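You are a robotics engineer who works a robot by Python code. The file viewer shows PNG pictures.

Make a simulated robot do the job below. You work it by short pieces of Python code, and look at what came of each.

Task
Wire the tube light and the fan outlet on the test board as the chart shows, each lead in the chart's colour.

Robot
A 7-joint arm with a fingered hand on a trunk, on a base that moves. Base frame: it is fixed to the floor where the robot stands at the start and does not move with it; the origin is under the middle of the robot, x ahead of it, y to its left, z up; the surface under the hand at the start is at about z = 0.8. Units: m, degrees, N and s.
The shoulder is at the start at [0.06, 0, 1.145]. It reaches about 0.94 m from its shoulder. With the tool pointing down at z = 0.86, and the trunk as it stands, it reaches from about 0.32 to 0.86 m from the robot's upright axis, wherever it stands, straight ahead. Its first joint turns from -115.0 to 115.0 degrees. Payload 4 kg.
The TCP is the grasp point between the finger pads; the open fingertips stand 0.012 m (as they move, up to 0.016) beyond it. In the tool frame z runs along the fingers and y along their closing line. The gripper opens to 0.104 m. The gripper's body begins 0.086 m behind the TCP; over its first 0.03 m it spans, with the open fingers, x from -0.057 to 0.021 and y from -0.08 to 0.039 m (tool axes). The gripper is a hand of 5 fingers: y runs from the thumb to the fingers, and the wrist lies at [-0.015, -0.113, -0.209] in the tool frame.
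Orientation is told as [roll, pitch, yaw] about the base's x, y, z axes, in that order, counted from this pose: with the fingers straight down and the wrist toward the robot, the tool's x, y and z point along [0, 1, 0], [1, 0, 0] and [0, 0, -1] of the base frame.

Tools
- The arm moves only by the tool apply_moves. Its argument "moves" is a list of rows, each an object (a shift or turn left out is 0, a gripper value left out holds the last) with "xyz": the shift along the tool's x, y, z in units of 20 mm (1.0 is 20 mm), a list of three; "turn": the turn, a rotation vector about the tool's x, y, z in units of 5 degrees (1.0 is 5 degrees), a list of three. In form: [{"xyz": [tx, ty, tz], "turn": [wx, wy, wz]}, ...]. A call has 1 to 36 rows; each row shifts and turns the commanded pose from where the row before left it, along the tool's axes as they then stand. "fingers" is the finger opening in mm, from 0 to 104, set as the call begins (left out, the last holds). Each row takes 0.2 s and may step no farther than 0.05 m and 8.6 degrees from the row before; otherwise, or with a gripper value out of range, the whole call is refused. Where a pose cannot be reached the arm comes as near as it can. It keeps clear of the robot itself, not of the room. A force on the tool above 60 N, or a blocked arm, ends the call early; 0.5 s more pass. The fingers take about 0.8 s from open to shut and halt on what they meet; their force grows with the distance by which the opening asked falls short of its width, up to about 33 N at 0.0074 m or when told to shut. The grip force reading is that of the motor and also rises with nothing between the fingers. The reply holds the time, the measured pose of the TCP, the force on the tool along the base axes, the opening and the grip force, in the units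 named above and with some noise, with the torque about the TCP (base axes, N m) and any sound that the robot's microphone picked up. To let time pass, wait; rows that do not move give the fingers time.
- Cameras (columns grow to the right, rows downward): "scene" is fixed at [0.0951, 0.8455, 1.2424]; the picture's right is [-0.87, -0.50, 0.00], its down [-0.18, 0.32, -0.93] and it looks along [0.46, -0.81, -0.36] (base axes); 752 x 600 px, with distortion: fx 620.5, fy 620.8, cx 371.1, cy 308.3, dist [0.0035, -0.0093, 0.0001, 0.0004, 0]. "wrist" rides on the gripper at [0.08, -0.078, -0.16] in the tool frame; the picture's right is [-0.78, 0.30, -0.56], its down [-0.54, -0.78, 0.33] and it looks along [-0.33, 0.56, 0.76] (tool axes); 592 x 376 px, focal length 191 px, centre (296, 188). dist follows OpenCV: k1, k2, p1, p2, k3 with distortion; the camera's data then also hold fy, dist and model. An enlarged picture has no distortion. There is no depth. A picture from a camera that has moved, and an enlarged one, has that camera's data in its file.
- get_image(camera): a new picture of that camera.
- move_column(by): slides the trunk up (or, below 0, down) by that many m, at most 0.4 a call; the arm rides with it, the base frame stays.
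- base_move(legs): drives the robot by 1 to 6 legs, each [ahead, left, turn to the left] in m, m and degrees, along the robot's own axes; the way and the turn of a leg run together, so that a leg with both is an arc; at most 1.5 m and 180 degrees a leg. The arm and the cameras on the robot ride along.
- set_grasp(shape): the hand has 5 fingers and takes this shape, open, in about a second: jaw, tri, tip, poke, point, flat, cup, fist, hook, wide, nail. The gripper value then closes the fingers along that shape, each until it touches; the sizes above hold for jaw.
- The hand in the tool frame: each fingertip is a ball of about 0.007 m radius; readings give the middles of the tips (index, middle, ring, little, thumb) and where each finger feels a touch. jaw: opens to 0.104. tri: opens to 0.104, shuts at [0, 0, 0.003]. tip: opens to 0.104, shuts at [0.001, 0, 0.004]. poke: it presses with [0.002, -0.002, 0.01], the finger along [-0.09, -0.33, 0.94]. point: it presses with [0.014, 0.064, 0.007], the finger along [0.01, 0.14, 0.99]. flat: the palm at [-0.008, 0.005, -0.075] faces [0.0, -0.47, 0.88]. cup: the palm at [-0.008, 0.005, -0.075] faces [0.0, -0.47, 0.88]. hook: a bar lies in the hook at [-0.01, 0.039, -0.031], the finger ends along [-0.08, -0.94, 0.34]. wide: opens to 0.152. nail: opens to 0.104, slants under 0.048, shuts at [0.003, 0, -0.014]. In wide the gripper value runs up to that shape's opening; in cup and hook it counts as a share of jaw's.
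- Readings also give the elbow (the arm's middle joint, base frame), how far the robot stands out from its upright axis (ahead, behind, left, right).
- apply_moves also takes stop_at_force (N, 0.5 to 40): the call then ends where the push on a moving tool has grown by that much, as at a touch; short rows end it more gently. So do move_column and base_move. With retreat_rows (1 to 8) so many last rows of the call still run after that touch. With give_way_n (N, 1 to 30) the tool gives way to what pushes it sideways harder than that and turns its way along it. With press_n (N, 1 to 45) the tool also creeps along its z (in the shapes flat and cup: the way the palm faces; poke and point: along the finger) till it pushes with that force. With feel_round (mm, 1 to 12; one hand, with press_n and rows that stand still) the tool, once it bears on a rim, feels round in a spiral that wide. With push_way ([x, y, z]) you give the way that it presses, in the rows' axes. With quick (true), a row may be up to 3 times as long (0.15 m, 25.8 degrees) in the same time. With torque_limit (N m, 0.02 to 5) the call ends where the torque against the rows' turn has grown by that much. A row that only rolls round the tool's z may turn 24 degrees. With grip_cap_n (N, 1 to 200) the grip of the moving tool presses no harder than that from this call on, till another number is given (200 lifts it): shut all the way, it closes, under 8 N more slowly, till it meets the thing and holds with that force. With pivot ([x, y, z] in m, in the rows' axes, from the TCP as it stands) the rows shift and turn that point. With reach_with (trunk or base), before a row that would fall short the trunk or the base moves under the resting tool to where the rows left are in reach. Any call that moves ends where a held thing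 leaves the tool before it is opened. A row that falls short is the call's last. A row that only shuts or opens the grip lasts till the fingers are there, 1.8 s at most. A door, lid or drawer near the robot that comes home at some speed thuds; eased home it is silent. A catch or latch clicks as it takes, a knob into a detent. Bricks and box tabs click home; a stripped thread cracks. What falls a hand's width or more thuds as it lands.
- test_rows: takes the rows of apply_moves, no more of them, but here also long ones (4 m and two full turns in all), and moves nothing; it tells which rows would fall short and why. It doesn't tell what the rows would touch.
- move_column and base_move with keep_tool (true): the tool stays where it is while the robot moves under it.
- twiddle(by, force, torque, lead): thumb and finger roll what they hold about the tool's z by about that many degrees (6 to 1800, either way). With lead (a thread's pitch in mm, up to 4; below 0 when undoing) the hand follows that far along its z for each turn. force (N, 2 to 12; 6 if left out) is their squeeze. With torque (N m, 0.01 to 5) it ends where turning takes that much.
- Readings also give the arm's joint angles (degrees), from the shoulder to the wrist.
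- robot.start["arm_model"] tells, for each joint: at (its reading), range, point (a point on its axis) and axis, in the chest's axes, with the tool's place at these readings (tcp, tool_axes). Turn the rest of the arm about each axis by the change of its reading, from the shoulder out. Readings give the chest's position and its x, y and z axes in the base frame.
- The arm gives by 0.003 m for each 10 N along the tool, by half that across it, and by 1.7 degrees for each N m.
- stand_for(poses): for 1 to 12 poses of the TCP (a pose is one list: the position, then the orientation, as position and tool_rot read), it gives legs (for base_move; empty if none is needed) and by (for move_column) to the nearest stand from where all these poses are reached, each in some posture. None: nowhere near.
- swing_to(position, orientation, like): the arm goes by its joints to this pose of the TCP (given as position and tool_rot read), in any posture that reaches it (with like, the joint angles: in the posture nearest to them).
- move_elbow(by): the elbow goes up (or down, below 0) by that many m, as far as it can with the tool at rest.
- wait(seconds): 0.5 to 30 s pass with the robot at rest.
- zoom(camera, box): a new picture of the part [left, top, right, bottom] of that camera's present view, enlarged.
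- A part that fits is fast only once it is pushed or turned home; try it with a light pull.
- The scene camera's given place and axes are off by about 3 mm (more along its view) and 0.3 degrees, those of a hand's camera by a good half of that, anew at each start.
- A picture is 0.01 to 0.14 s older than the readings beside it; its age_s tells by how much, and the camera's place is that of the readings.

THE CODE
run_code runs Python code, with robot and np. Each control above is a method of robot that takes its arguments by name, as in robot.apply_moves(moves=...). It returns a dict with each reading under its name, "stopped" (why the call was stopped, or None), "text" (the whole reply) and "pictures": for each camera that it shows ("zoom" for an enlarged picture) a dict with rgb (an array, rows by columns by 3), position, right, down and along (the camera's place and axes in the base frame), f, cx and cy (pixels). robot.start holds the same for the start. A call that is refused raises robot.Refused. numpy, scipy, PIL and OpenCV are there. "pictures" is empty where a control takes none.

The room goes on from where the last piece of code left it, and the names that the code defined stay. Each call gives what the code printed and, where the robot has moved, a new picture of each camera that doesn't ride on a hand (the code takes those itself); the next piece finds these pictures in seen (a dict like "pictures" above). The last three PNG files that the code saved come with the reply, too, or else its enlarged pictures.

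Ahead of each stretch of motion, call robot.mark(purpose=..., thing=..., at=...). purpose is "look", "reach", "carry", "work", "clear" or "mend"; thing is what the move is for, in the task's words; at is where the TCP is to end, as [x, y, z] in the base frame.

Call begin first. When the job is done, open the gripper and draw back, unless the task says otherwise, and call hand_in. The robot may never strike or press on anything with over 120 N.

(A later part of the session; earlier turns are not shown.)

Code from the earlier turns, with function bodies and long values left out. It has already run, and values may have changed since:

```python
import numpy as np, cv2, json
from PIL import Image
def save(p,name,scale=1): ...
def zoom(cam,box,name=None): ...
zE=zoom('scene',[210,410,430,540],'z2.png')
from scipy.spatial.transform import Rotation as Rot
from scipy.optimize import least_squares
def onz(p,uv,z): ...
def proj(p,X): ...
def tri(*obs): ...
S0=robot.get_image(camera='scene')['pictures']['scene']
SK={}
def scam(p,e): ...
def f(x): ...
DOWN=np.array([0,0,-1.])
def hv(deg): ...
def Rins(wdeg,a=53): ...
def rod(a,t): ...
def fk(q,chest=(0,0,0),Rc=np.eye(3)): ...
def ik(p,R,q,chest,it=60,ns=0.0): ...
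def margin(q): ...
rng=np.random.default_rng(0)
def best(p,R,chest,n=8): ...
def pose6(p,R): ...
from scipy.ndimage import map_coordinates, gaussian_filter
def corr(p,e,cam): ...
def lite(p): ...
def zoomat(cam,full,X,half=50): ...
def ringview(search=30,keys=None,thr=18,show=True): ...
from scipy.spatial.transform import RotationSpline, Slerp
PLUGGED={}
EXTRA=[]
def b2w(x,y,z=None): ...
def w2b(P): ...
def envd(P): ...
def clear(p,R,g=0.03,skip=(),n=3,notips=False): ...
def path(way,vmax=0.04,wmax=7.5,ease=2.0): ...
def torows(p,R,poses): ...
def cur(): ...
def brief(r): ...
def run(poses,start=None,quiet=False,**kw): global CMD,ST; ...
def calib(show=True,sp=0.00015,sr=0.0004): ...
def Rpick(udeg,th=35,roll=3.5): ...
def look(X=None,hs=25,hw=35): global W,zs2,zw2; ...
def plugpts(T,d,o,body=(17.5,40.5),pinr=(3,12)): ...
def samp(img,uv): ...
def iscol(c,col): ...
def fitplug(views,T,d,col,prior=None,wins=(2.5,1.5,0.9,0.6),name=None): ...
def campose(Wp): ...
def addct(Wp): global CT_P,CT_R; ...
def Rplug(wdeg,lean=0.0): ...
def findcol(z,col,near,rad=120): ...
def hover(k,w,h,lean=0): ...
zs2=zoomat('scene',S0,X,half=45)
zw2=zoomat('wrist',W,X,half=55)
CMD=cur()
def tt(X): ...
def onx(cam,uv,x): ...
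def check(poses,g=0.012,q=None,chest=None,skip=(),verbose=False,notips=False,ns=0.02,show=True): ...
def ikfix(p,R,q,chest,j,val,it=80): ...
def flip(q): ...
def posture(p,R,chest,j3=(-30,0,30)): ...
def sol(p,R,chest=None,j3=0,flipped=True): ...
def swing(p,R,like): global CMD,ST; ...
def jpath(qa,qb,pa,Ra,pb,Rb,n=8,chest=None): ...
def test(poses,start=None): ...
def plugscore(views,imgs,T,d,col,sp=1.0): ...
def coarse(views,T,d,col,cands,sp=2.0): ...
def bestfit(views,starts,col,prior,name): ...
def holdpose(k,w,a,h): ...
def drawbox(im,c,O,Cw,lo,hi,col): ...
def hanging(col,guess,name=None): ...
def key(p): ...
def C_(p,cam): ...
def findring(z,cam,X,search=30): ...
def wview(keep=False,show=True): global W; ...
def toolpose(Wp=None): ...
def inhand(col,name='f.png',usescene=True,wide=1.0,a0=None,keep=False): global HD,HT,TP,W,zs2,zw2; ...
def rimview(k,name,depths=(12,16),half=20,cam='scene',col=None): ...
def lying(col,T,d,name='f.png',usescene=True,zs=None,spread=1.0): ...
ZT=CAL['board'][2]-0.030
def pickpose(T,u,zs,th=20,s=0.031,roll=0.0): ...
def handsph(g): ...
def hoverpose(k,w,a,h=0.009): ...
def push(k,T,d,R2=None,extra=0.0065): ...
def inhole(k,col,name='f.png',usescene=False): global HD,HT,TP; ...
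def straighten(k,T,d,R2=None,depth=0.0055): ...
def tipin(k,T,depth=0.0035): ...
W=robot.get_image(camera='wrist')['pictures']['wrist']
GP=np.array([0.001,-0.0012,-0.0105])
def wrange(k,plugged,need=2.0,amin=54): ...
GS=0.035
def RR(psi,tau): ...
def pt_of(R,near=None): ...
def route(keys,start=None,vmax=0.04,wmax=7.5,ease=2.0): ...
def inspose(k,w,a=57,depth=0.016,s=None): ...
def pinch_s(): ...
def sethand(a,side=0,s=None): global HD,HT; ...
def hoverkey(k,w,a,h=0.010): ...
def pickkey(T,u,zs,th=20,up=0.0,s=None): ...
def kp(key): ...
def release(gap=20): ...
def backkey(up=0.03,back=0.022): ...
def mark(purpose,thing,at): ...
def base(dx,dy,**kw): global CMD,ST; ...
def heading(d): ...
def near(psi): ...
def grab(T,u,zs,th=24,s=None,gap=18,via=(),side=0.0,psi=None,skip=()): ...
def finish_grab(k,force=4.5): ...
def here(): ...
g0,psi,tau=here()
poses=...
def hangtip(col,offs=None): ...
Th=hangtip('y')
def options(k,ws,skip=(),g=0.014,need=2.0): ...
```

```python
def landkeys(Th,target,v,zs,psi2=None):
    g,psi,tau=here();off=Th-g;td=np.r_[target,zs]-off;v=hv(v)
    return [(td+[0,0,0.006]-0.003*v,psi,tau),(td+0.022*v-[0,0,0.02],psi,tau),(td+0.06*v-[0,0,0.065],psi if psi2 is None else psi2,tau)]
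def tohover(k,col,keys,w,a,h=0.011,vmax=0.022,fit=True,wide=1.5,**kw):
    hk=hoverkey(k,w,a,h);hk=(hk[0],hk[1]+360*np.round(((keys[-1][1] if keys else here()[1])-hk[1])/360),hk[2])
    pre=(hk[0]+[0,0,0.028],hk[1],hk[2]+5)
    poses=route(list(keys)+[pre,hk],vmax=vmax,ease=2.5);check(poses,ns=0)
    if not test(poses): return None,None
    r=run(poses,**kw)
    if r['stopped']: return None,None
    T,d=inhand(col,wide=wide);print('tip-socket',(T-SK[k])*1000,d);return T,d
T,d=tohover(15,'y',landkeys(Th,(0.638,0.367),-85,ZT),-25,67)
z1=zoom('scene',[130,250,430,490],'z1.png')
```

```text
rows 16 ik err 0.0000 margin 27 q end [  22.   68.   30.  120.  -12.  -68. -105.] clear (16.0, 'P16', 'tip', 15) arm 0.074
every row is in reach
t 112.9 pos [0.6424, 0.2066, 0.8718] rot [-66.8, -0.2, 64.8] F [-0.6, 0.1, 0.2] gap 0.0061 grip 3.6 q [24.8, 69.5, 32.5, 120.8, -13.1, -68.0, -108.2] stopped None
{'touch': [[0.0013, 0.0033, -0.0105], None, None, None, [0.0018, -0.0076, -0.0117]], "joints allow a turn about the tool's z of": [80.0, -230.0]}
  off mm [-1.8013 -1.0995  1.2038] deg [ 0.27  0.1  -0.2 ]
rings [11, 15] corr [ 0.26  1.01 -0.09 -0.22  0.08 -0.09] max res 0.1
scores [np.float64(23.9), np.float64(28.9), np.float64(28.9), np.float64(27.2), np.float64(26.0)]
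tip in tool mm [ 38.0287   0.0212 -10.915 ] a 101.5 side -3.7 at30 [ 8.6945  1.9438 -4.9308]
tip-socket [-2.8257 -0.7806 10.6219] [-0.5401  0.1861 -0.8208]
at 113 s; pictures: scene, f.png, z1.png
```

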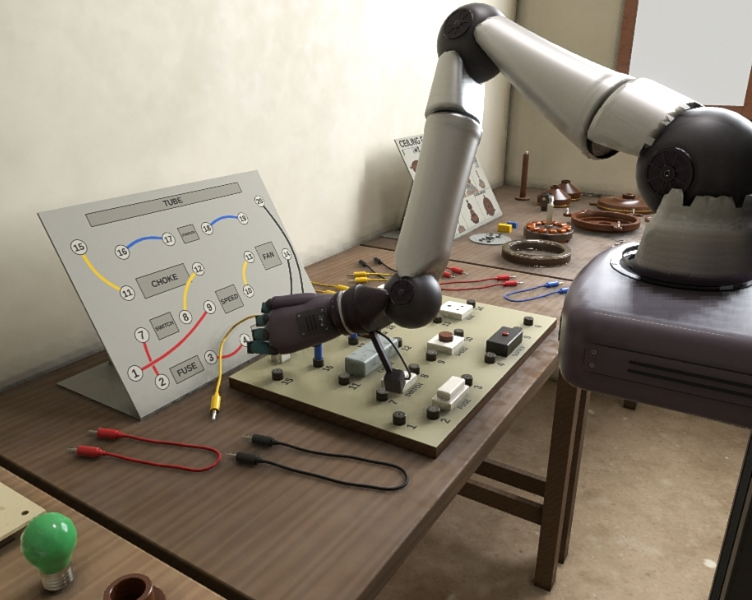

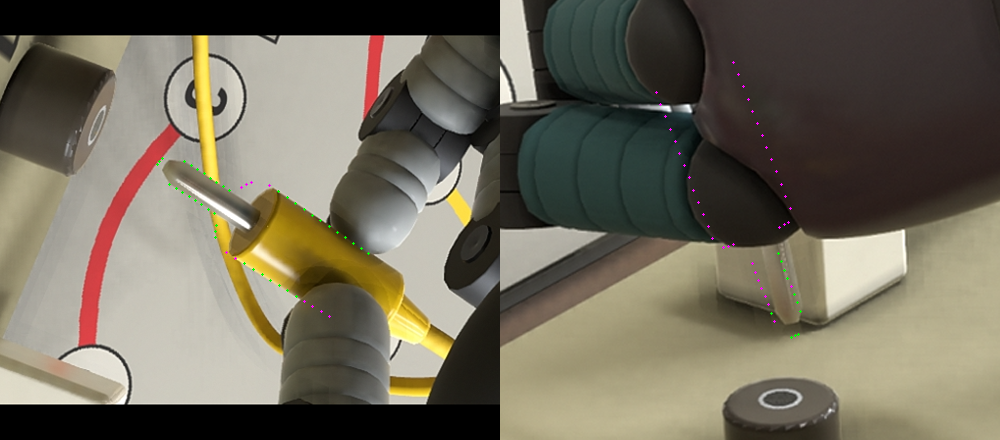

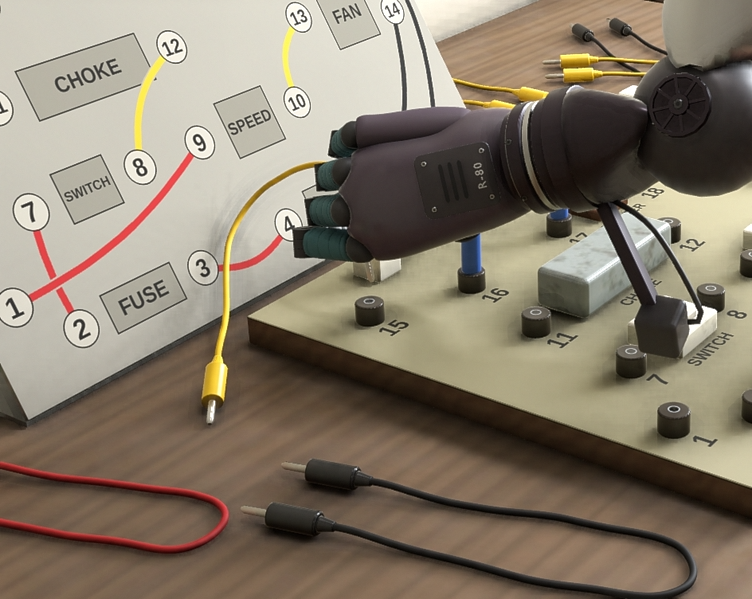

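```python
def inhand(col,name='f.png',usescene=True,wide=1.0,keep=False,n=900,newview=True):
    global W,zs2,zw2,HT,HD,TP
    if newview: wview(keep=keep);addct(W)
    p,R=TP=toolpose();s0=pinch_s();G=HT-s0*HD
    T,d=p+R@HT,R@HD
    zw2=zoomat('wrist',W,T-0.018*d,half=48);views=[C_(zw2,'wrist')]
    if usescene: zs2=zoomat('scene',S0,T-0.018*d,half=50);views.append(C_(zs2,'scene'))
    G=(G+GP)/2;cands=[(T,d)]
    for i in range(int(n*wide)):
        dd=Rot.from_rotvec(rng.normal(0,1,3)*[0.05,0.14,0.05]*wide).apply(HD);g=G+rng.normal(0,1,3)*[0.001,0.0006,0.0012]
        cands.append((p+R@(g+(s0+rng.normal()*0.001)*dd),R@dd))
    def pr(T2,d2):
        t=R.T@(T2-p);dd=R.T@d2;g=t-dd*((t-GP)@dd)-GP
        return np.r_[g/([0.002,0.0012,0.002] if usescene else [0.001,0.0004,0.001]),(dd-HD)/([0.4,0.2,0.4] if usescene else [0.3,0.05,0.3])]
    top=coarse(views,T,d,col,cands);cands=list(top)
    for T0,d0 in top:
        for i in range(120):
            dd=Rot.from_rotvec(rng.normal(0,0.035,3)).apply(d0);cands.append((T0-s0*d0+rng.normal(0,0.0006,3)+s0*dd,dd))
    T,d=bestfit(views,coarse(views,T,d,col,cands,sp=1.2),col,pr,name);HT,HD=R.T@(T-p),R.T@d
    print('a %.1f side %.1f s %.1f'%(np.degrees(np.arctan2(HD[0],HD[2])),np.degrees(np.arcsin(HD[1])),pinch_s()*1000),'axis off pinch',((HT-pinch_s()*HD-GP)*1000).round(1))
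    return T,d
sethand(100,2,0.035)
T,d=inhand('y');print('tip-socket',(T-SK[15])*1000,d)
```

```text
rings [11, 15] corr [ 0.27  0.99 -0.15 -0.22  0.12 -0.08] max res 0.1
scores [np.float64(21.9), np.float64(21.1), np.float64(23.8), np.float64(23.8), np.float64(26.5)]
a 106.7 side -5.7 s 36.5 axis off pinch [1.7 1.8 5.1]
tip-socket [-8.0867 -1.8097 12.89  ] [-0.6187  0.1835 -0.7639]
at 113 s; pictures: f.png
```

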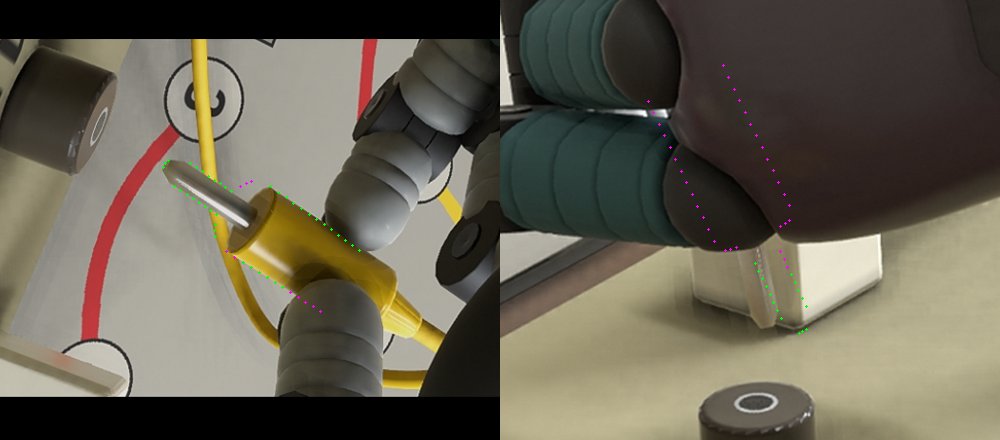

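```python
def unf(v,T,d,uv):
    c=proj(v,T-0.018*d);ppm=v['f']/((T-v['position'])@v['along'])/1000;k=220/(ppm*32)
    return c+(np.array([uv[0]%500,uv[1]])-[250,220])/k
def clickfit(col,T,d,tw,ts,name='f.png'):
    global HT,HD
    a,b=C_(zw2,'wrist'),C_(zs2,'scene');p,R=TP
    X,e=tri((a,unf(a,T,d,tw)),(b,unf(b,T,d,ts)));g=p+R@GP;d2=(X-g)/np.linalg.norm(X-g);print('click miss',e*1000)
    def pr(T2,dd):
        t=R.T@(T2-p);dd=R.T@dd;return np.r_[(T2-X)/0.00025,(t-dd*((t-GP)@dd)-GP)/[0.0012,0.0008,0.0012]]
    T,d=fitplug([a],X,d2,col,prior=pr,wins=(2,1.2,0.7));fitplug([a,b],T,d,col,prior=lambda u,v:np.r_[(u-T)/1e-6,(v-d)/1e-5],wins=(0.5,),name=name)
    HT,HD=R.T@(T-p),R.T@d
    print('a %.1f side %.1f s %.1f'%(np.degrees(np.arctan2(HD[0],HD[2])),np.degrees(np.arcsin(HD[1])),pinch_s()*1000),'axis off pinch',((HT-pinch_s()*HD-GP)*1000).round(1));return T,d
T,d=clickfit('y',T,d,(168,166),(766,325));print('tip-socket',(T-SK[15])*1000,d)
```

```text
click miss [0.0677 0.0677]
a 104.6 side -5.0 s 33.4 axis off pinch [2.7 3.8 9. ]
tip-socket [-1.4349 -1.8119 12.0769] [-0.588   0.1837 -0.7877]
at 113 s; pictures: f.png
```

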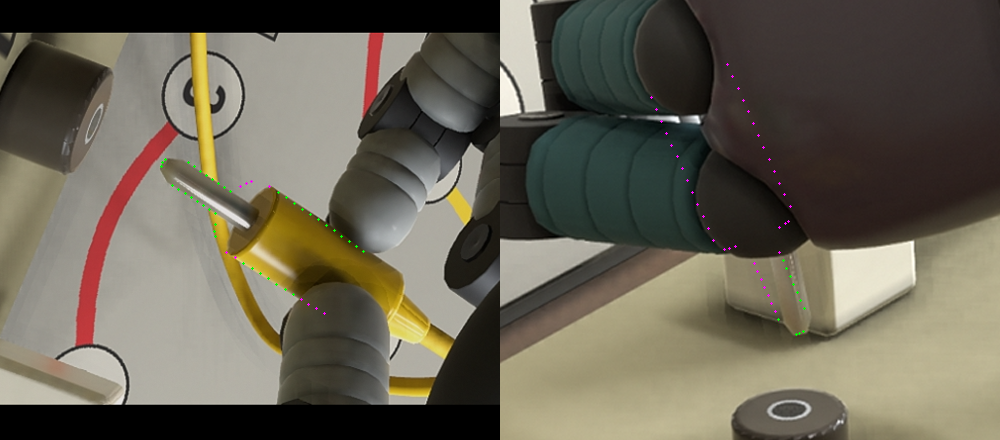

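```python
import inspect
def fitplug(views,T,d,col,prior=None,wins=(2.5,1.5,0.9,0.6),name=None):
    imgs=[gaussian_filter(v['rgb'].astype(float),(0.8,0.8,0)) for v in views];T=np.array(T,float);d=np.array(d,float);d/=np.linalg.norm(d)
    for w in wins:
        obs=[]
        for v,img in zip(views,imgs):
            P_,N,K=plugpts(T,d,v['position']);uv=proj(v,P_);nn=proj(v,P_+1e-4*N)-uv;nn/=np.linalg.norm(nn,axis=1)[:,None]
            ppm=v['f']/((T-v['position'])@v['along'])/1000;t=np.arange(-w*ppm,w*ppm+.1,.25)
            pts=uv[:,None]+t[None,:,None]*nn[:,None]
            a=samp(img,pts-1.0*nn[:,None]);b=samp(img,pts+1.0*nn[:,None]);gm=np.linalg.norm(a-b,axis=-1)
            ins=samp(img,pts-2.2*nn[:,None]);out=samp(img,pts+2.2*nn[:,None]);okb=iscol(ins,col)&~iscol(out,col)
            gm=np.where(((K==1)|(K==2))[:,None],gm*okb,np.minimum(gm,45+gm*0.1))*np.exp(-.5*(t/(w*ppm*.8))**2)
            j=gm.argmax(1);ii=np.arange(len(j));H,Wd=img.shape[:2]
            ok=(gm[ii,j]>10)&(uv[:,0]>2)&(uv[:,0]<Wd-3)&(uv[:,1]>2)&(uv[:,1]<H-3);obs.append((pts[ii,j],nn,ok,ppm))
        e1=np.cross(d,[.3,.5,.8]);e1/=np.linalg.norm(e1);e2=np.cross(d,e1)
        def get(x): dd=d+(e1*x[3]+e2*x[4])/.03;return T+x[:3],dd/np.linalg.norm(dd)
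        def f(x):
            T2,d2=get(x);r=[]
            for v,(q,nn,ok,ppm) in zip(views,obs):
                e=(((proj(v,plugpts(T2,d2,v['position'])[0])-q)*nn).sum(1)/ppm/(w*.25))[ok];r.append(np.sign(e)*np.sqrt(np.log1p(e*e)+1e-12)*0.8)
            r.append(x/0.01)
            if prior: r.append(prior(T2,d2))
            return np.concatenate(r)
        s=least_squares(f,np.zeros(5),x_scale=1e-3,diff_step=None);T,d=get(s.x)
    if name:
        ims=[]
        for v,(q,nn,ok,ppm) in zip(views,obs):
            c=proj(v,T-0.018*d);k=220/(v['f']/((T-v['position'])@v['along'])/1000*32)
            M=np.array([[k,0,250-k*c[0]],[0,k,220-k*c[1]]]);im=cv2.warpAffine(np.ascontiguousarray(v['rgb']),M,(500,440),flags=cv2.INTER_CUBIC)
            for u,o in zip(proj(v,plugpts(T,d,v['position'])[0]),ok): cv2.circle(im,tuple(int(round(x)) for x in M@np.r_[u,1]),1,(0,255,0) if o else (255,0,255),-1)
            ims.append(im)
        Image.fromarray(np.hstack(ims)).save(name)
    return T,d
T,d=clickfit('y',T,d,(163,165),(799,333),name='f0.png');print('tip-socket',(T-SK[15])*1000,d)
mark('work','first plug of the yellow lead, into socket 15',inspose(15,-25,61)[0])
r=tipin(15,T)
look(SK[15]+[0,0,0.01],hs=35,hw=45)
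```

```text
click miss [0.0241 0.0241]
a 90.4 side 2.2 s 35.0 axis off pinch [ 0.  -0.3  1.1]
tip-socket [-1.1846 -1.8223 11.8496] [-0.3436  0.2074 -0.9159]
t 115.1 pos [0.642, 0.2056, 0.8589] rot [-66.8, -0.2, 64.9] F [-0.1, -0.6, 0.1] gap 0.006 grip 5.2 q [24.2, 71.6, 31.3, 119.4, -14.2, -68.7, -107.7] stopped stopped in row 5: the force on the tool changed by as much as was asked; the commanded pose now lies on the row's line, as far along as the tool got
{'touch': [[0.0023, 0.0036, -0.0113], None, None, None, [0.0023, -0.0063, -0.0095]], "joints allow a turn about the tool's z of": [80.0, -220.0], 'stopped in row 5': "the force on the tool changed by as much as was asked; the commanded pose now lies on the row's line, as far along as the tool got"}
  off mm [-1.5583 -2.7592  2.6514] deg [ 0.27  0.1  -0.1 ]
at 115 s; pictures: scene, f0.png, z1.png, z2.png
```

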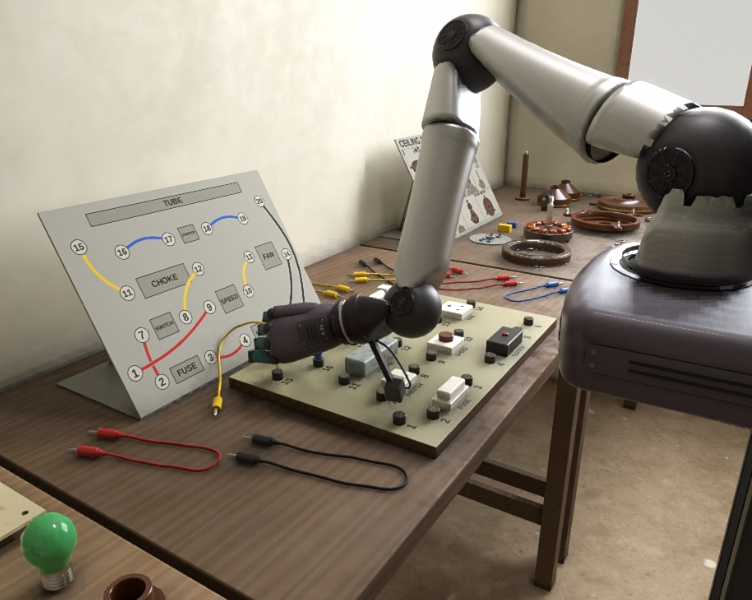

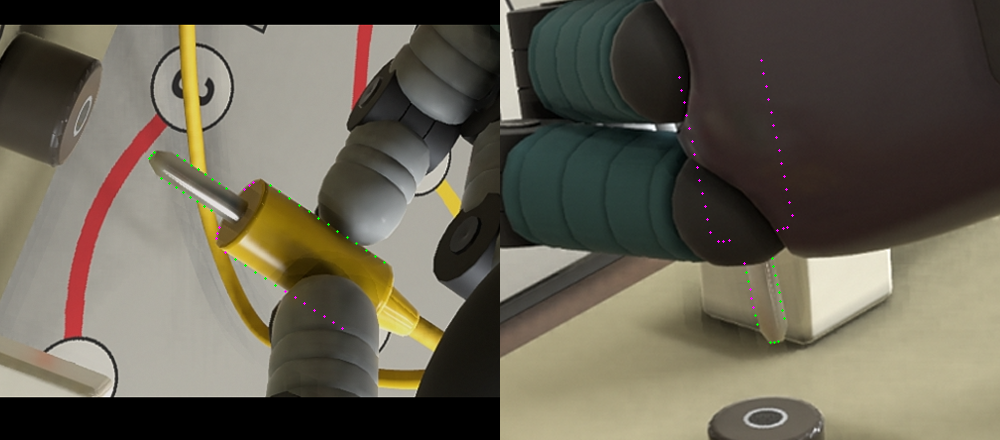

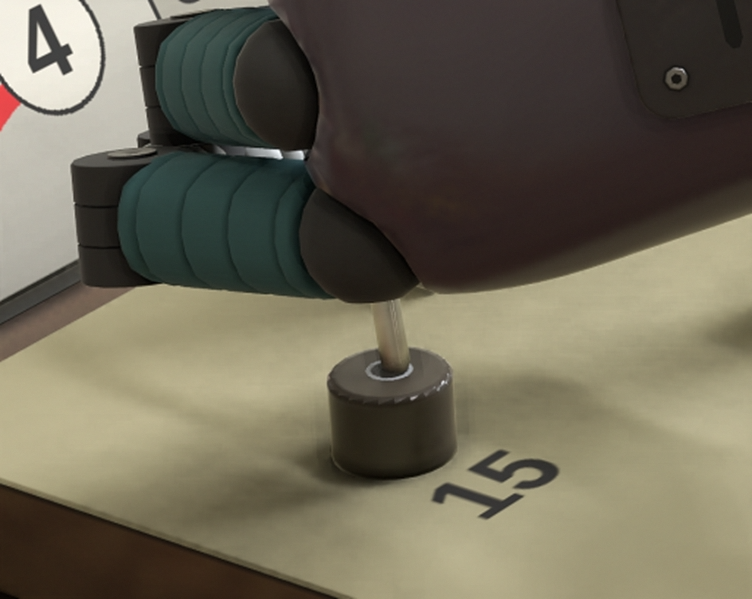

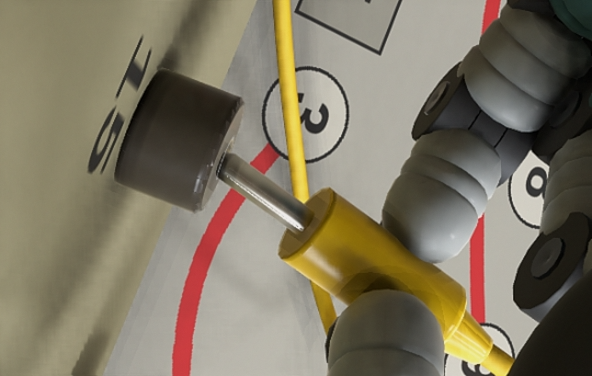

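```python
def inhole(k,col,name='f.png',show=True):
    global HT,HD,TP
    wview(show=False);p,R=toolpose();pm,Rm=cur();p=(p+pm)/2;TP=(p,R)
    s=pinch_s();G=HT-s*HD;g=p+R@G;d=SK[k]-g;d/=np.linalg.norm(d);T=g+s*d
    z=zoomat('wrist',W,T-0.018*d,half=48);views=[C_(z,'wrist')]
    zs=C_(zoomat('scene',S0,SK[k]+[0,0,0.012],half=50),'scene')
    def pr(T2,d2):
        x=T2+d2*(SK[k][2]-T2[2])/d2[2];t=R.T@(T2-p);dd=R.T@d2
        return np.r_[(x-SK[k])[:2]/0.0004,(t-dd*((t-G)@dd)-G)/0.0007,((t-G)@dd-s)/0.0015]
    T,d=fitplug(views,T,d,col,prior=pr,wins=(2,1.2,0.7));fitplug(views+[zs],T,d,col,prior=lambda a,b:np.r_[(a-T)/1e-6,(b-d)/1e-5],wins=(0.5,),name=name)
    HT,HD=R.T@(T-p),R.T@d
    print('depth %.1f'%((SK[k][2]-T[2])*1000),'lean',d[:2].round(3),'a %.1f s %.1f'%(np.degrees(np.arctan2(HD[0],HD[2])),pinch_s()*1000))
    return T,d
def straighten(k,T,d,R2=None,depth=0.0055):
    Rc=CMD[1];s0=pinch_s();G=HT-s0*HD;g=T-s0*d;R2=Rc if R2 is None else R2;d0=SK[k][2]-T[2];depth=max(depth,d0)
    lat=(g-SK[k])[:2];sl=Slerp([0,1],Rot.from_matrix([Rc,R2]))
    n=int(np.clip(np.ceil(max(np.linalg.norm(lat)/0.0026,np.degrees(Rot.from_matrix(R2@Rc.T).magnitude())/2.5)),2,8));poses=[]
    for s in np.arange(1,n+1)/n:
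        l=lat*(1-s);dep=d0+0.001+(depth-d0)*s;z=np.sqrt(s0**2-l@l)-dep
        Rs=sl(s).as_matrix();poses.append((SK[k]+np.r_[l,z]-Rs@G,Rs))
    return poses,depth+0.001
def home(k,dep,extra=0.0095):
    p0,Rc=CMD;rem=0.016-dep+extra
    zs=[0,0.0007]+list(np.linspace(0.003,rem-0.004,5))
    r=run([(p0-[0,0,s],Rc) for s in zs],stop_at_force=22,fingers=0,grip_cap_n=28,quiet=True);tot=zs[-1]
    for i in range(5):
        if 'snap' in str(r.get('heard')) or r['stopped']: break
        F=np.array(r['wrist_force']);pm=cur()[0]
        if F[2]>19 or clear(pm-[0,0,0.002],Rc,0.012,skip=('s%d'%k,),n=1)[0][0]<-1: break
        p1=CMD[0]+np.r_[np.clip(F[:2]*0.00025*(abs(F[:2])>1.5),-.001,.001),0]
        r=run([(p1-[0,0,0.0015],Rc),(p1-[0,0,0.003],Rc)],stop_at_force=12,quiet=True)
    brief(r);ok='snap' in str(r.get('heard'));print('SNAP' if ok else 'NO SNAP','clear',clear(*cur(),0.012,skip=('s%d'%k,),n=1));return ok
T,d=inhole(15,'y','f0.png')
poses,dep=straighten(15,T,d,Rins(-25,61));r=run(poses,stop_at_force=7)
T,d=inhole(15,'y')
```

```text
depth 2.2 lean [-0.317  0.272] a 90.8 s 35.7
t 120.6 pos [0.6307, 0.2154, 0.8548] rot [-61.3, 0.3, 65.2] F [0.4, -0.3, 0.9] gap 0.0056 grip 4.0 q [24.3, 69.4, 32.9, 121.0, -10.9, -63.7, -106.2] stopped None
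{'touch': [[0.0007, 0.0039, -0.01], None, None, None, [0.0015, -0.0069, -0.0095]], "joints allow a turn about the tool's z of": [80.0, -250.0]}
  off mm [-0.3759 -0.1051 -0.9896] deg [-0.4  -0.15  0.2 ]
depth 7.7 lean [-0.001 -0.012] a 61.1 s 36.4
at 121 s; pictures: scene, f0.png, f.png
```

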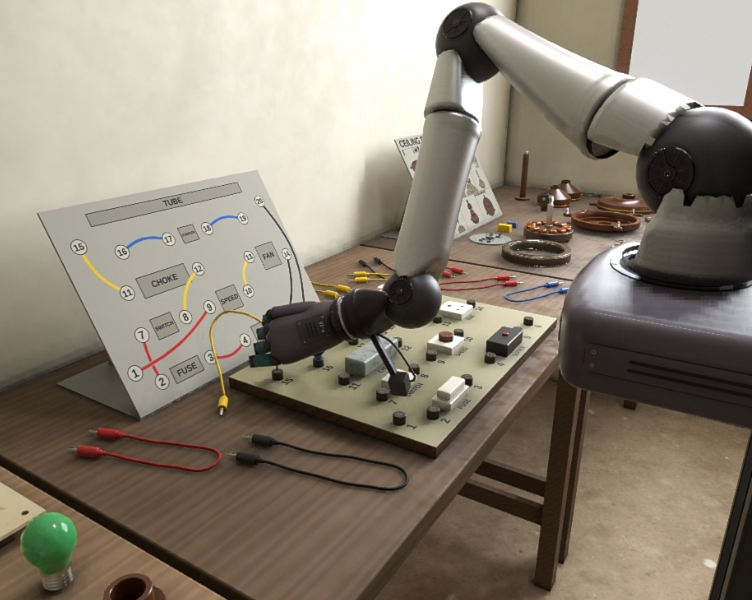

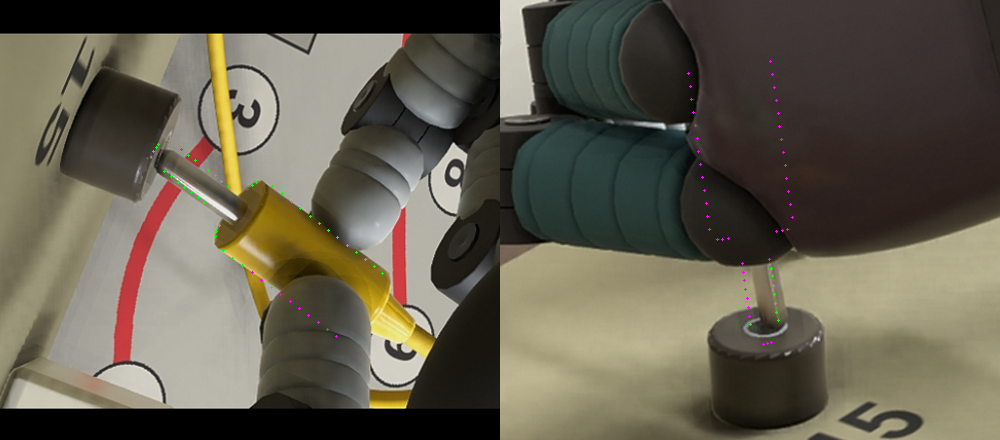

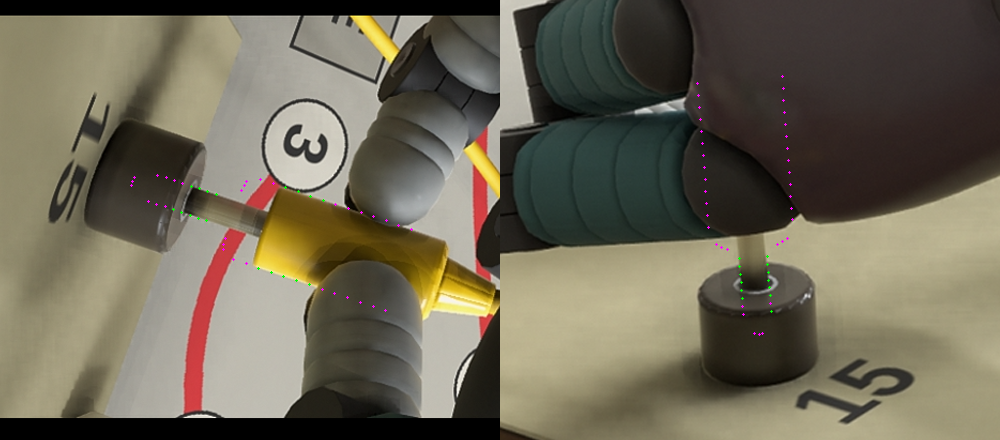

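```python
ok=home(15,0.004)
look(SK[15]+[0,0,0.01],hs=35,hw=45)
```

```text
t 125.4 pos [0.6315, 0.2164, 0.8395] rot [-61.3, 0.2, 65.3] F [-0.7, -2.4, 9.6] gap 0.0043 grip 27.6 q [23.7, 71.9, 31.7, 119.5, -12.3, -64.7, -105.9] stopped None
{'touch': [[0.001, 0.0037, -0.0072], None, None, None, [0.0023, -0.0072, -0.0083]], "joints allow a turn about the tool's z of": [80.0, -240.0], 'heard': 'snap'}
SNAP clear [(3.4, 's1', 'cam')]
at 126 s; pictures: scene, z1.png, z2.png
```

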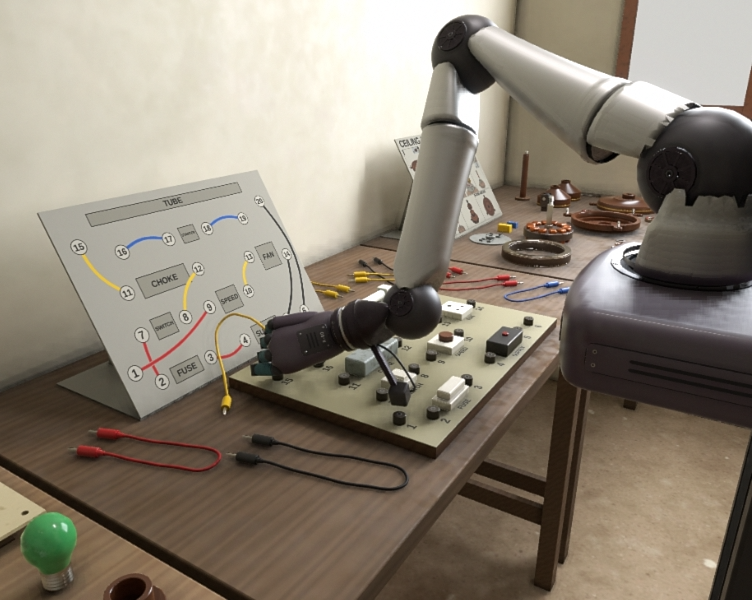

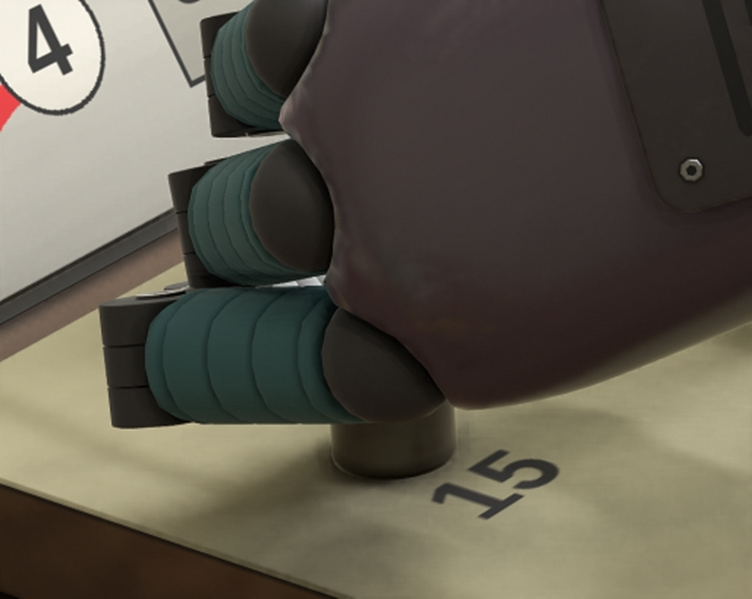

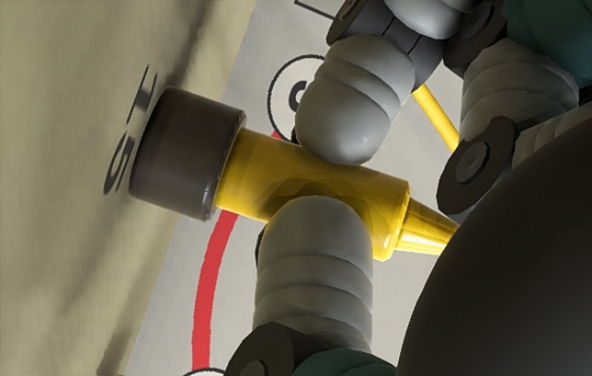

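```python
PLUGGED[15]='y'
z1=zoom('scene',[180,350,280,430],'z1.png')
def findlying(col,X0,zs,rad=0.05,cams=('scene',)):
    """search for a plug lying on the surface near X0"""
    X0=np.r_[np.array(X0)[:2],zs+0.006];views=[C_(zoomat(c,S0 if c=='scene' else W,X0,half=60),c) for c in cams]
    ms=[gaussian_filter(iscol(z['rgb'].astype(float),col).astype(float),1.0) for z in views]
    G=np.stack(np.meshgrid(*[np.arange(-rad,rad,.0015)]*2,[0],indexing='ij'),-1).reshape(-1,3)+X0;best=(-99,)
    for u in range(0,180,8):
        d=hv(u);sc=np.zeros(len(G))
        for z,m in zip(views,ms):
            n=np.cross(d,X0-z['position']);n/=np.linalg.norm(n)
            for o,wt in[(n*x+d*h,1) for x in(-.0045,0,.0045) for h in(-.011,-.004,.004,.011)]+[(n*x+d*h,-.8) for x in(-.0085,.0085) for h in(-.009,0,.009)]+[(n*x+d*h,-.6) for x in(-.005,.005) for h in(-.021,.021)]:
                uv=proj(z,G+o);sc+=wt*map_coordinates(m,[uv[:,1],uv[:,0]],order=1)
        if sc.max()>best[0]: best=(sc.max(),G[sc.argmax()],u)
    _,X,u=best;d=hv(u)
    cord=lambda sg:sum(map_coordinates(m,proj(z,X+sg*d*np.array([.019,.022,.025])[:,None]).T[::-1],order=1).sum() for z,m in zip(views,ms))
    if cord(1)>cord(-1): d=-d
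    print('found',X,round(heading(d)),round(best[0],1));return X+0.029*d,d
A,dd=findlying('y',(0.63,0.32),ZT)
T1,d1=lying('y',A,dd,usescene='only',zs=ZT)
for th in(12,18,24): print(th,clear(*kp(pickkey(T1,heading(d1),ZT,th,up=0.001)),0.018,n=3,skip=('table',)))
o=options(11,[-125,-115,-100,-70,-55,65,75,90])
```

```text
found [0.6535 0.294  0.8062] 128 12.0
scores [np.float64(35.0), np.float64(35.0), np.float64(38.3), np.float64(35.0), np.float64(38.3)]
tip [0.6336 0.3192 0.8063] u 126.8 slope 0.2 at30 [0.6516 0.2952 0.8062]
12 [(3.6, 'board', 'ldip'), (6.4, 'P15', 'palm3'), (20.3, 'chart', 'lpip')]
18 [(-1.6, 'board', 'ldip'), (4.4, 'P15', 'palm3'), (16.5, 'chart', 'lpip')]
24 [(-6.8, 'board', 'ldip'), (4.1, 'P15', 'palm3'), (12.8, 'chart', 'lpip')]
11 w -125 final a 70 (2.1, 'table', 'cam') tip-in a 65 (3.4, 'P15', 'imcp')
11 w -115 final a 70 (2.1, 'table', 'cam') tip-in a 74 (5.8, 'P15', 'imcp')
11 w -100 final a 70 (2.1, 'table', 'cam') tip-in a 74 (5.8, 'table', 'cam')
11 w -70 final a 70 (2.1, 'table', 'cam') tip-in a 74 (5.8, 'table', 'cam')
11 w -55 final a 66 (4.7, 'board', 'cam') tip-in a 73 (4.1, 'board', 'cam')
11 w 65 final a 61 (2.0, 'choke', 'tip') tip-in a 69 (4.9, 'board', 'cam')
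11 w 75 final a 63 (2.7, 's18', 'cam') tip-in a 68 (3.8, 's18', 'cam')
11 w 90 final a 60 (3.6, 'starter', 'cam') tip-in a 67 (4.3, 'starter', 'cam')
at 128 s; pictures: z1.png, f.png
```

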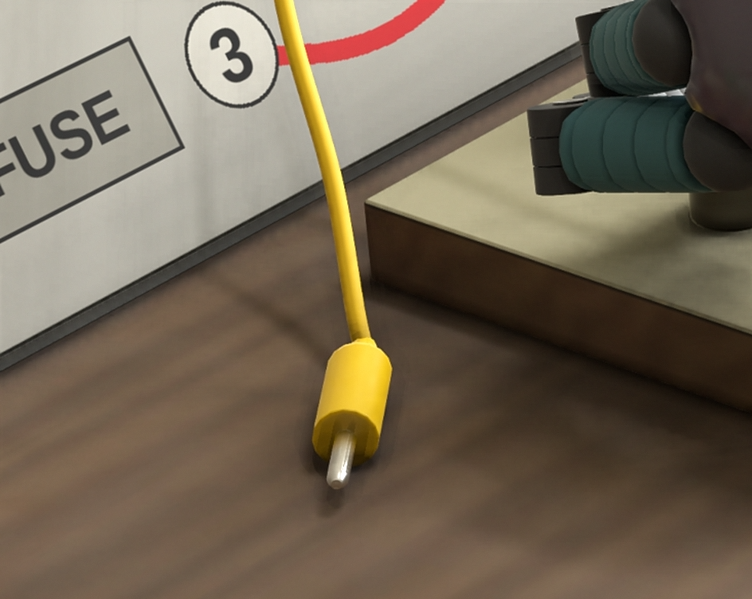

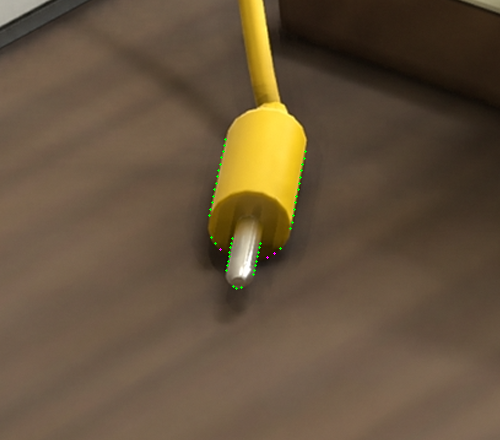

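```python
def approach(T,u,zs,th,via=(),gap=18,h=0.014,psi=None,skip=(),vmax=0.038,side=0.0,s=None):
    k=pickkey(T,u,zs,th,s=s);k=(k[0]+side*hv(k[1]),near(k[1]) if psi is None else psi,k[2])
    up=lambda h:(k[0]+[0,0,h],k[1],k[2])
    poses=route(list(via)+[up(h+0.03),up(h)],vmax=vmax);check(poses,gap/1000,ns=0,skip=skip)
    if not test(poses): return None
    return run(poses,fingers=gap)
mark('clear','plug in socket 15',backkey()[0]);release(18)
mark('reach','second plug of the yellow lead for 15-11',T1-GS*d1)
r=approach(T1,heading(d1),ZT,12,via=[backkey(0.035,0.03),(np.array([0.61,0.28,0.90]),50,-20)],skip=('P15',),s=0.033)
wview();T1,d1=lying('y',T1,d1,zs=ZT,spread=2)
z1=zoom('scene',[150,280,350,440],'z1.png')
```

```text
rows 15 ik err 0.0002 margin 26 q end [  12.   64.   23.   91.   67.   12. -103.] clear (8.6, 'board', 'tip', 14) arm 0.071
every row is in reach
t 133.7 pos [0.6533, 0.294, 0.8069] rot [11.8, 0.0, 36.9] F [0.4, -0.1, -0.1] gap 0.0178 grip 0.1 q [14.8, 64.5, 26.5, 91.9, 62.3, 10.0, -100.6] stopped None
{"joints allow a turn about the tool's z of": [360.0, -150.0]}
  off mm [-0.3641  0.7537 -0.5453] deg [-0.16 -0.12  0.09]
rings [] corr [0. 0. 0. 0. 0. 0.] max res 0.0
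scores [np.float64(74.1), np.float64(74.1), np.float64(75.7), np.float64(75.7), np.float64(75.1)]
tip [0.6319 0.3174 0.806 ] u 126.7 slope -0.1 at30 [0.6498 0.2934 0.8061]
at 134 s; pictures: scene, f.png, z1.png
```

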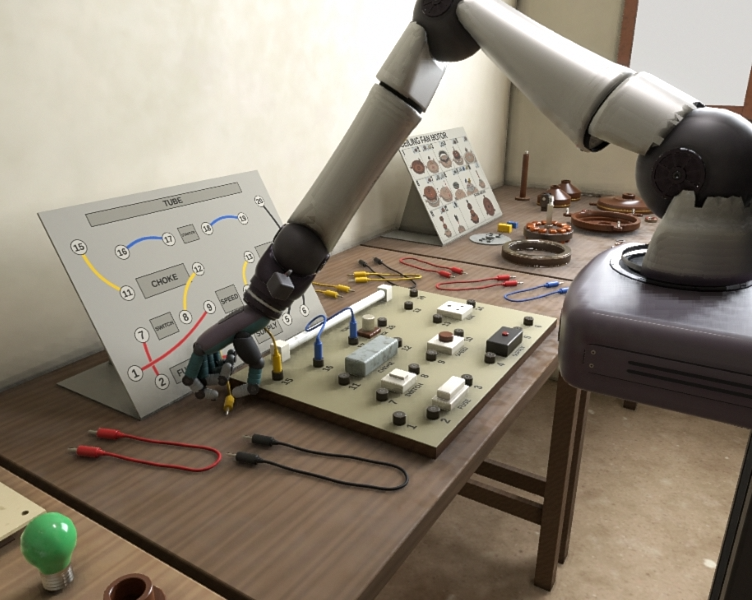

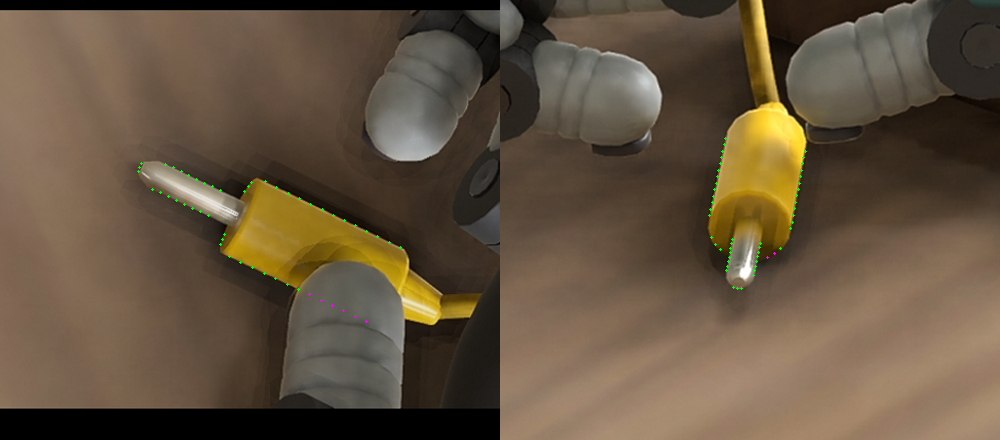

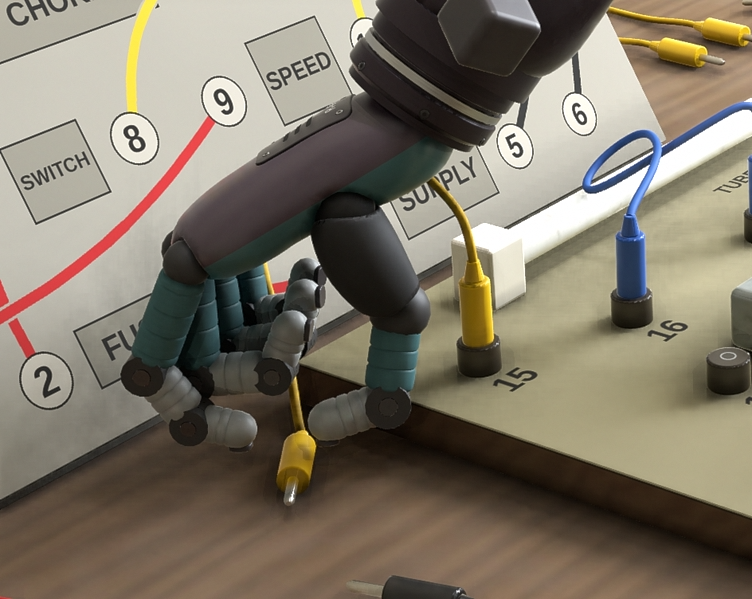

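```python
def finish_grab(T,u,zs,th,s=None,side=0.0,force=4.0,cap=9):
    k=pickkey(T,u,zs,th,s=s);k=(k[0]+side*hv(k[1]),k[1],k[2]);pg,Rg=kp(k);h=cur()[0][2]-pg[2]
    r=run([(pg+[0,0,z],Rg) for z in(0.011,0.007,0.004,0.002,0.0005,-0.001) if z<h-0.001],stop_at_force=force,quiet=True)
    pc=pg.copy();pc[2]=max(cur()[0][2]-0.0012,pg[2]-0.001);print('pads over surface %.1f mm'%((cur()[0][2]-pg[2])*1000+7.5),r['stopped'] and 'touch stop',r.get('touch'))
    if cur()[0][2]-pg[2]>0.0035: print('STOPPED HIGH');return False
    r=run([(pc,Rg)]*4,fingers=0,grip_cap_n=cap,quiet=True);t=r.get('touch') or [None]*5
    print('gap',r['finger_gap'],'grip',r['grasp_force'],'F',r['wrist_force'],'touch',t);sethand(90-th+4,0,s)
    return t[0] is not None and t[4] is not None and t[0][1]-t[4][1]>0.0085
ok=finish_grab(T1,heading(d1),ZT,12,s=0.034)
if ok:
    g0,psi,tau=here();mark('carry','second plug of the yellow lead, to socket 11',SK[11]+[0,0,0.015])
    T,d=tohover(11,'y',[(g0+[0,0,0.03],psi,tau),(np.array([0.60,0.27,0.90]),15,-20)],-115,73,vmax=0.03,fingers=0,grip_cap_n=10)
z1=zoom('scene',[200,250,450,450],'z1.png')
```

```text
pads over surface 7.4 mm None [None, None, None, None, [-0.0018, -0.0174, -0.007]]
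gap 0.0068 grip 9.1 F [-0.3, 0.5, 3.2] touch [[0.0029, 0.0052, -0.0124], None, None, None, [0.0029, -0.0065, -0.0142]]
rows 18 ik err 0.0001 margin 10 q end [ -13.   74.   28.   90.   94. -105.  -95.] clear (6.1, 'board', 'tip', 0) arm 0.073
every row is in reach
t 141.0 pos [0.5261, 0.167, 0.8711] rot [-73.2, -0.4, -25.1] F [0.2, 0.8, 0.1] gap 0.0041 grip 4.5 q [-16.8, 71.7, 22.4, 90.6, 97.7, -100.7, -94.3] stopped None
{'touch': [[0.0034, 0.0042, -0.012], None, None, None, [0.0026, -0.0069, -0.0135]], "joints allow a turn about the tool's z of": [80.0, -80.0]}
  off mm [ 0.4708  0.0619 -1.5893] deg [-0.35 -0.28 -0.1 ]
rings [] corr [0. 0. 0. 0. 0. 0.] max res 0.0
scores [np.float64(20.6), np.float64(20.6), np.float64(20.6), np.float64(20.5), np.float64(20.6)]
a 76.3 side -3.6 s 34.5 axis off pinch [ 0.2 -0.4 -1. ]
tip-socket [-3.7126  0.0109  9.2959] [-0.0278  0.0762 -0.9967]
at 141 s; pictures: scene, f.png, z1.png
```

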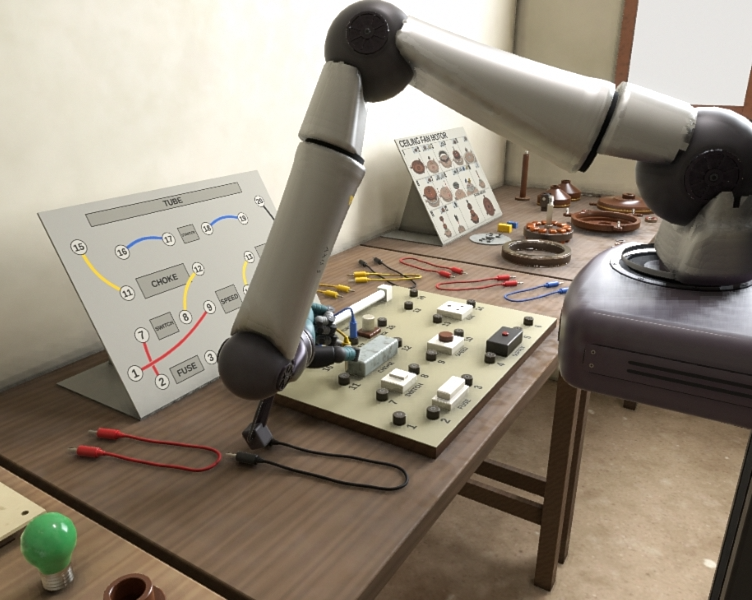

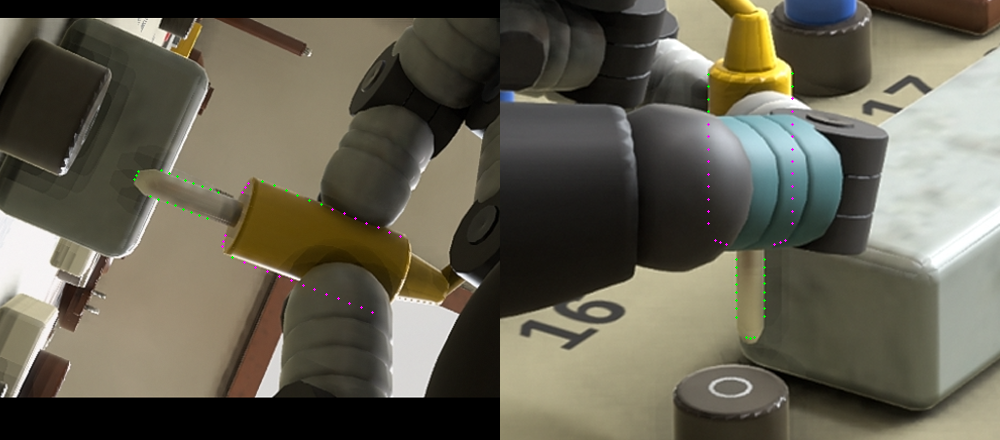

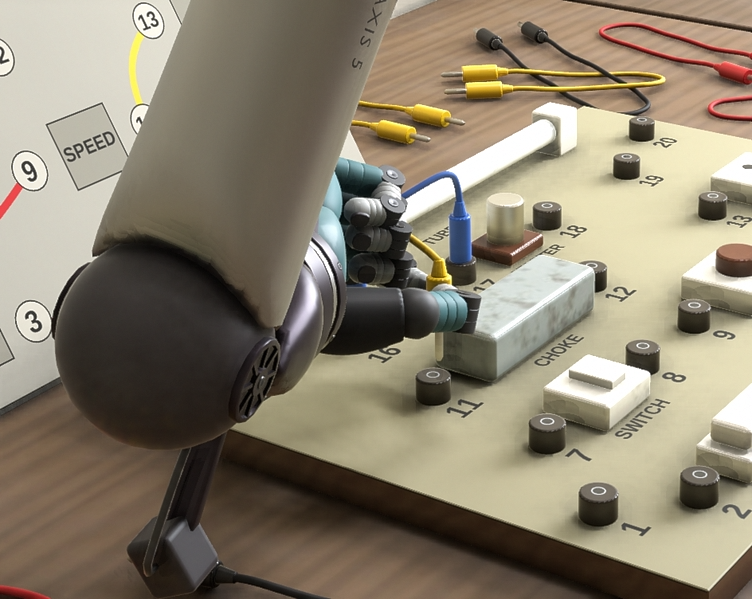

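```python
c=C_(zE,'scene');KL=[(onz(c,a,ZT+.006),onz(c,b,ZT+.006)) for a,b in[((110,168),(180,180)),((54,228),(127,241))]]
def plugobs(name,T,d): EXTRA.append((name,np.array([T-s*d for s in(.019,.025,.031,.037,.042)]),0.0065))
for i,(A,B) in enumerate(KL): plugobs('kL%d'%i,A,(A-B)/np.linalg.norm(A-B))
o=options(11,[-115]);print(clear(*cur(),0.012))
def sockoverlay(k,T,d,name='g.png'):
    ims=[];a=np.linspace(0,2*np.pi,36,endpoint=False);circ=np.stack([np.cos(a),np.sin(a),0*a],1)
    for cam,full in(('wrist',W),('scene',S0)):
        z=zoomat(cam,full,SK[k]+[0,0,0.008],half=48 if cam=='wrist' else 40)
        if z is None: continue
        c=C_(z,cam);im=np.ascontiguousarray(z['rgb']).copy()
        for u in proj(c,np.vstack([SK[k]+0.0085*circ])): cv2.circle(im,(int(round(u[0])),int(round(u[1]))),1,(255,0,255),-1)
        u=proj(c,T);cv2.drawMarker(im,(int(round(u[0])),int(round(u[1]))),(0,255,0),cv2.MARKER_CROSS,8)
        im=np.pad(im,((0,0),(0,max(0,592-im.shape[1])),(0,0))) if cam=='wrist' else im[112:488,150:600];ims.append(np.pad(im,((0,376-im.shape[0]),(0,0),(0,0))))
    Image.fromarray(np.hstack(ims)).save(name)
sockoverlay(11,T,d)
```

```text
11 w -115 final a 66 (2.9, 'kL1', 'cam') tip-in a 71 (3.8, 'kL1', 'cam')
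[(7.9, 'kL1', 'cam'), (10.9, 'P15', 'imcp'), (11.1, 'P16', 'ipip')]
at 141 s; pictures: g.png
```

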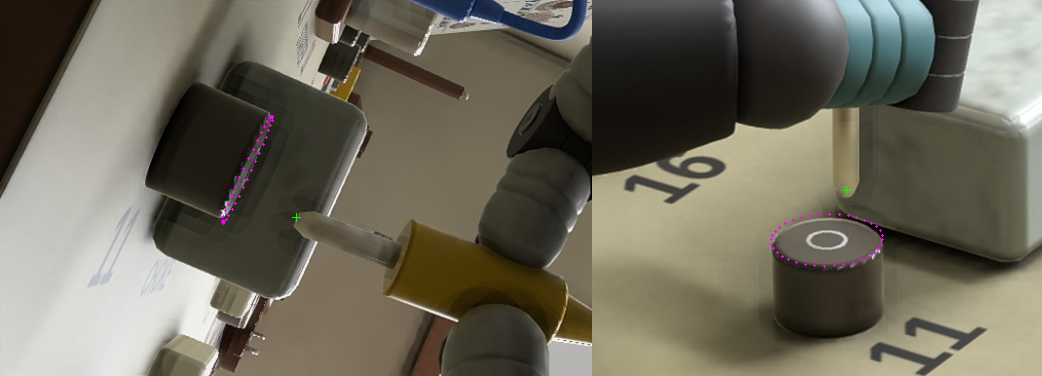

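```python
def tipin(k,T,R2=None,depth=0.003):
    e=T-SK[k];pm=(TP[0]+cur()[0])/2;Rc=CMD[1];R2=Rc if R2 is None else R2;h=e[2];lat=np.linalg.norm(e[:2])
    pb=np.r_[(pm[:2]+CMD[0][:2])/2,pm[2]];t0=pb+Rc@HT;t1=t0-[e[0],e[1],0];pre=[]
    if lat>0.003 or R2 is not Rc:
        Rm=Slerp([0,1],Rot.from_matrix([Rc,R2]))(0.6).as_matrix();pre=[(t0-np.r_[e[:2]*0.6,max(h-0.004,0)*0.5]-Rm@HT,Rm)]
    zs=[0.004,0.0025,0.001,-0.001,-depth]
    return run(pre+[(t1-[0,0,h-z]-R2@HT,R2) for z in zs if z<h],stop_at_force=2.5)
mark('work','second plug of the yellow lead, into socket 11',inspose(11,-115,65)[0])
r=tipin(11,T,Rins(-115,70))
T,d=inhole(11,'y');sockoverlay(11,T,d)
```

```text
t 142.5 pos [0.5292, 0.1675, 0.8573] rot [-70.0, -0.4, -25.1] F [1.4, -0.6, 0.0] gap 0.0042 grip 4.2 q [-15.9, 72.2, 22.7, 90.6, 96.8, -98.3, -92.2] stopped None
{'touch': [[0.0027, 0.0031, -0.0117], None, None, None, [0.0017, -0.0068, -0.0131]], "joints allow a turn about the tool's z of": [80.0, -80.0]}
  off mm [ 0.5899  1.8004 -1.0745] deg [-0.17 -0.36 -0.1 ]
depth 3.0 lean [-0.044  0.113] a 74.8 s 33.1
at 143 s; pictures: scene, f.png, g.png
```

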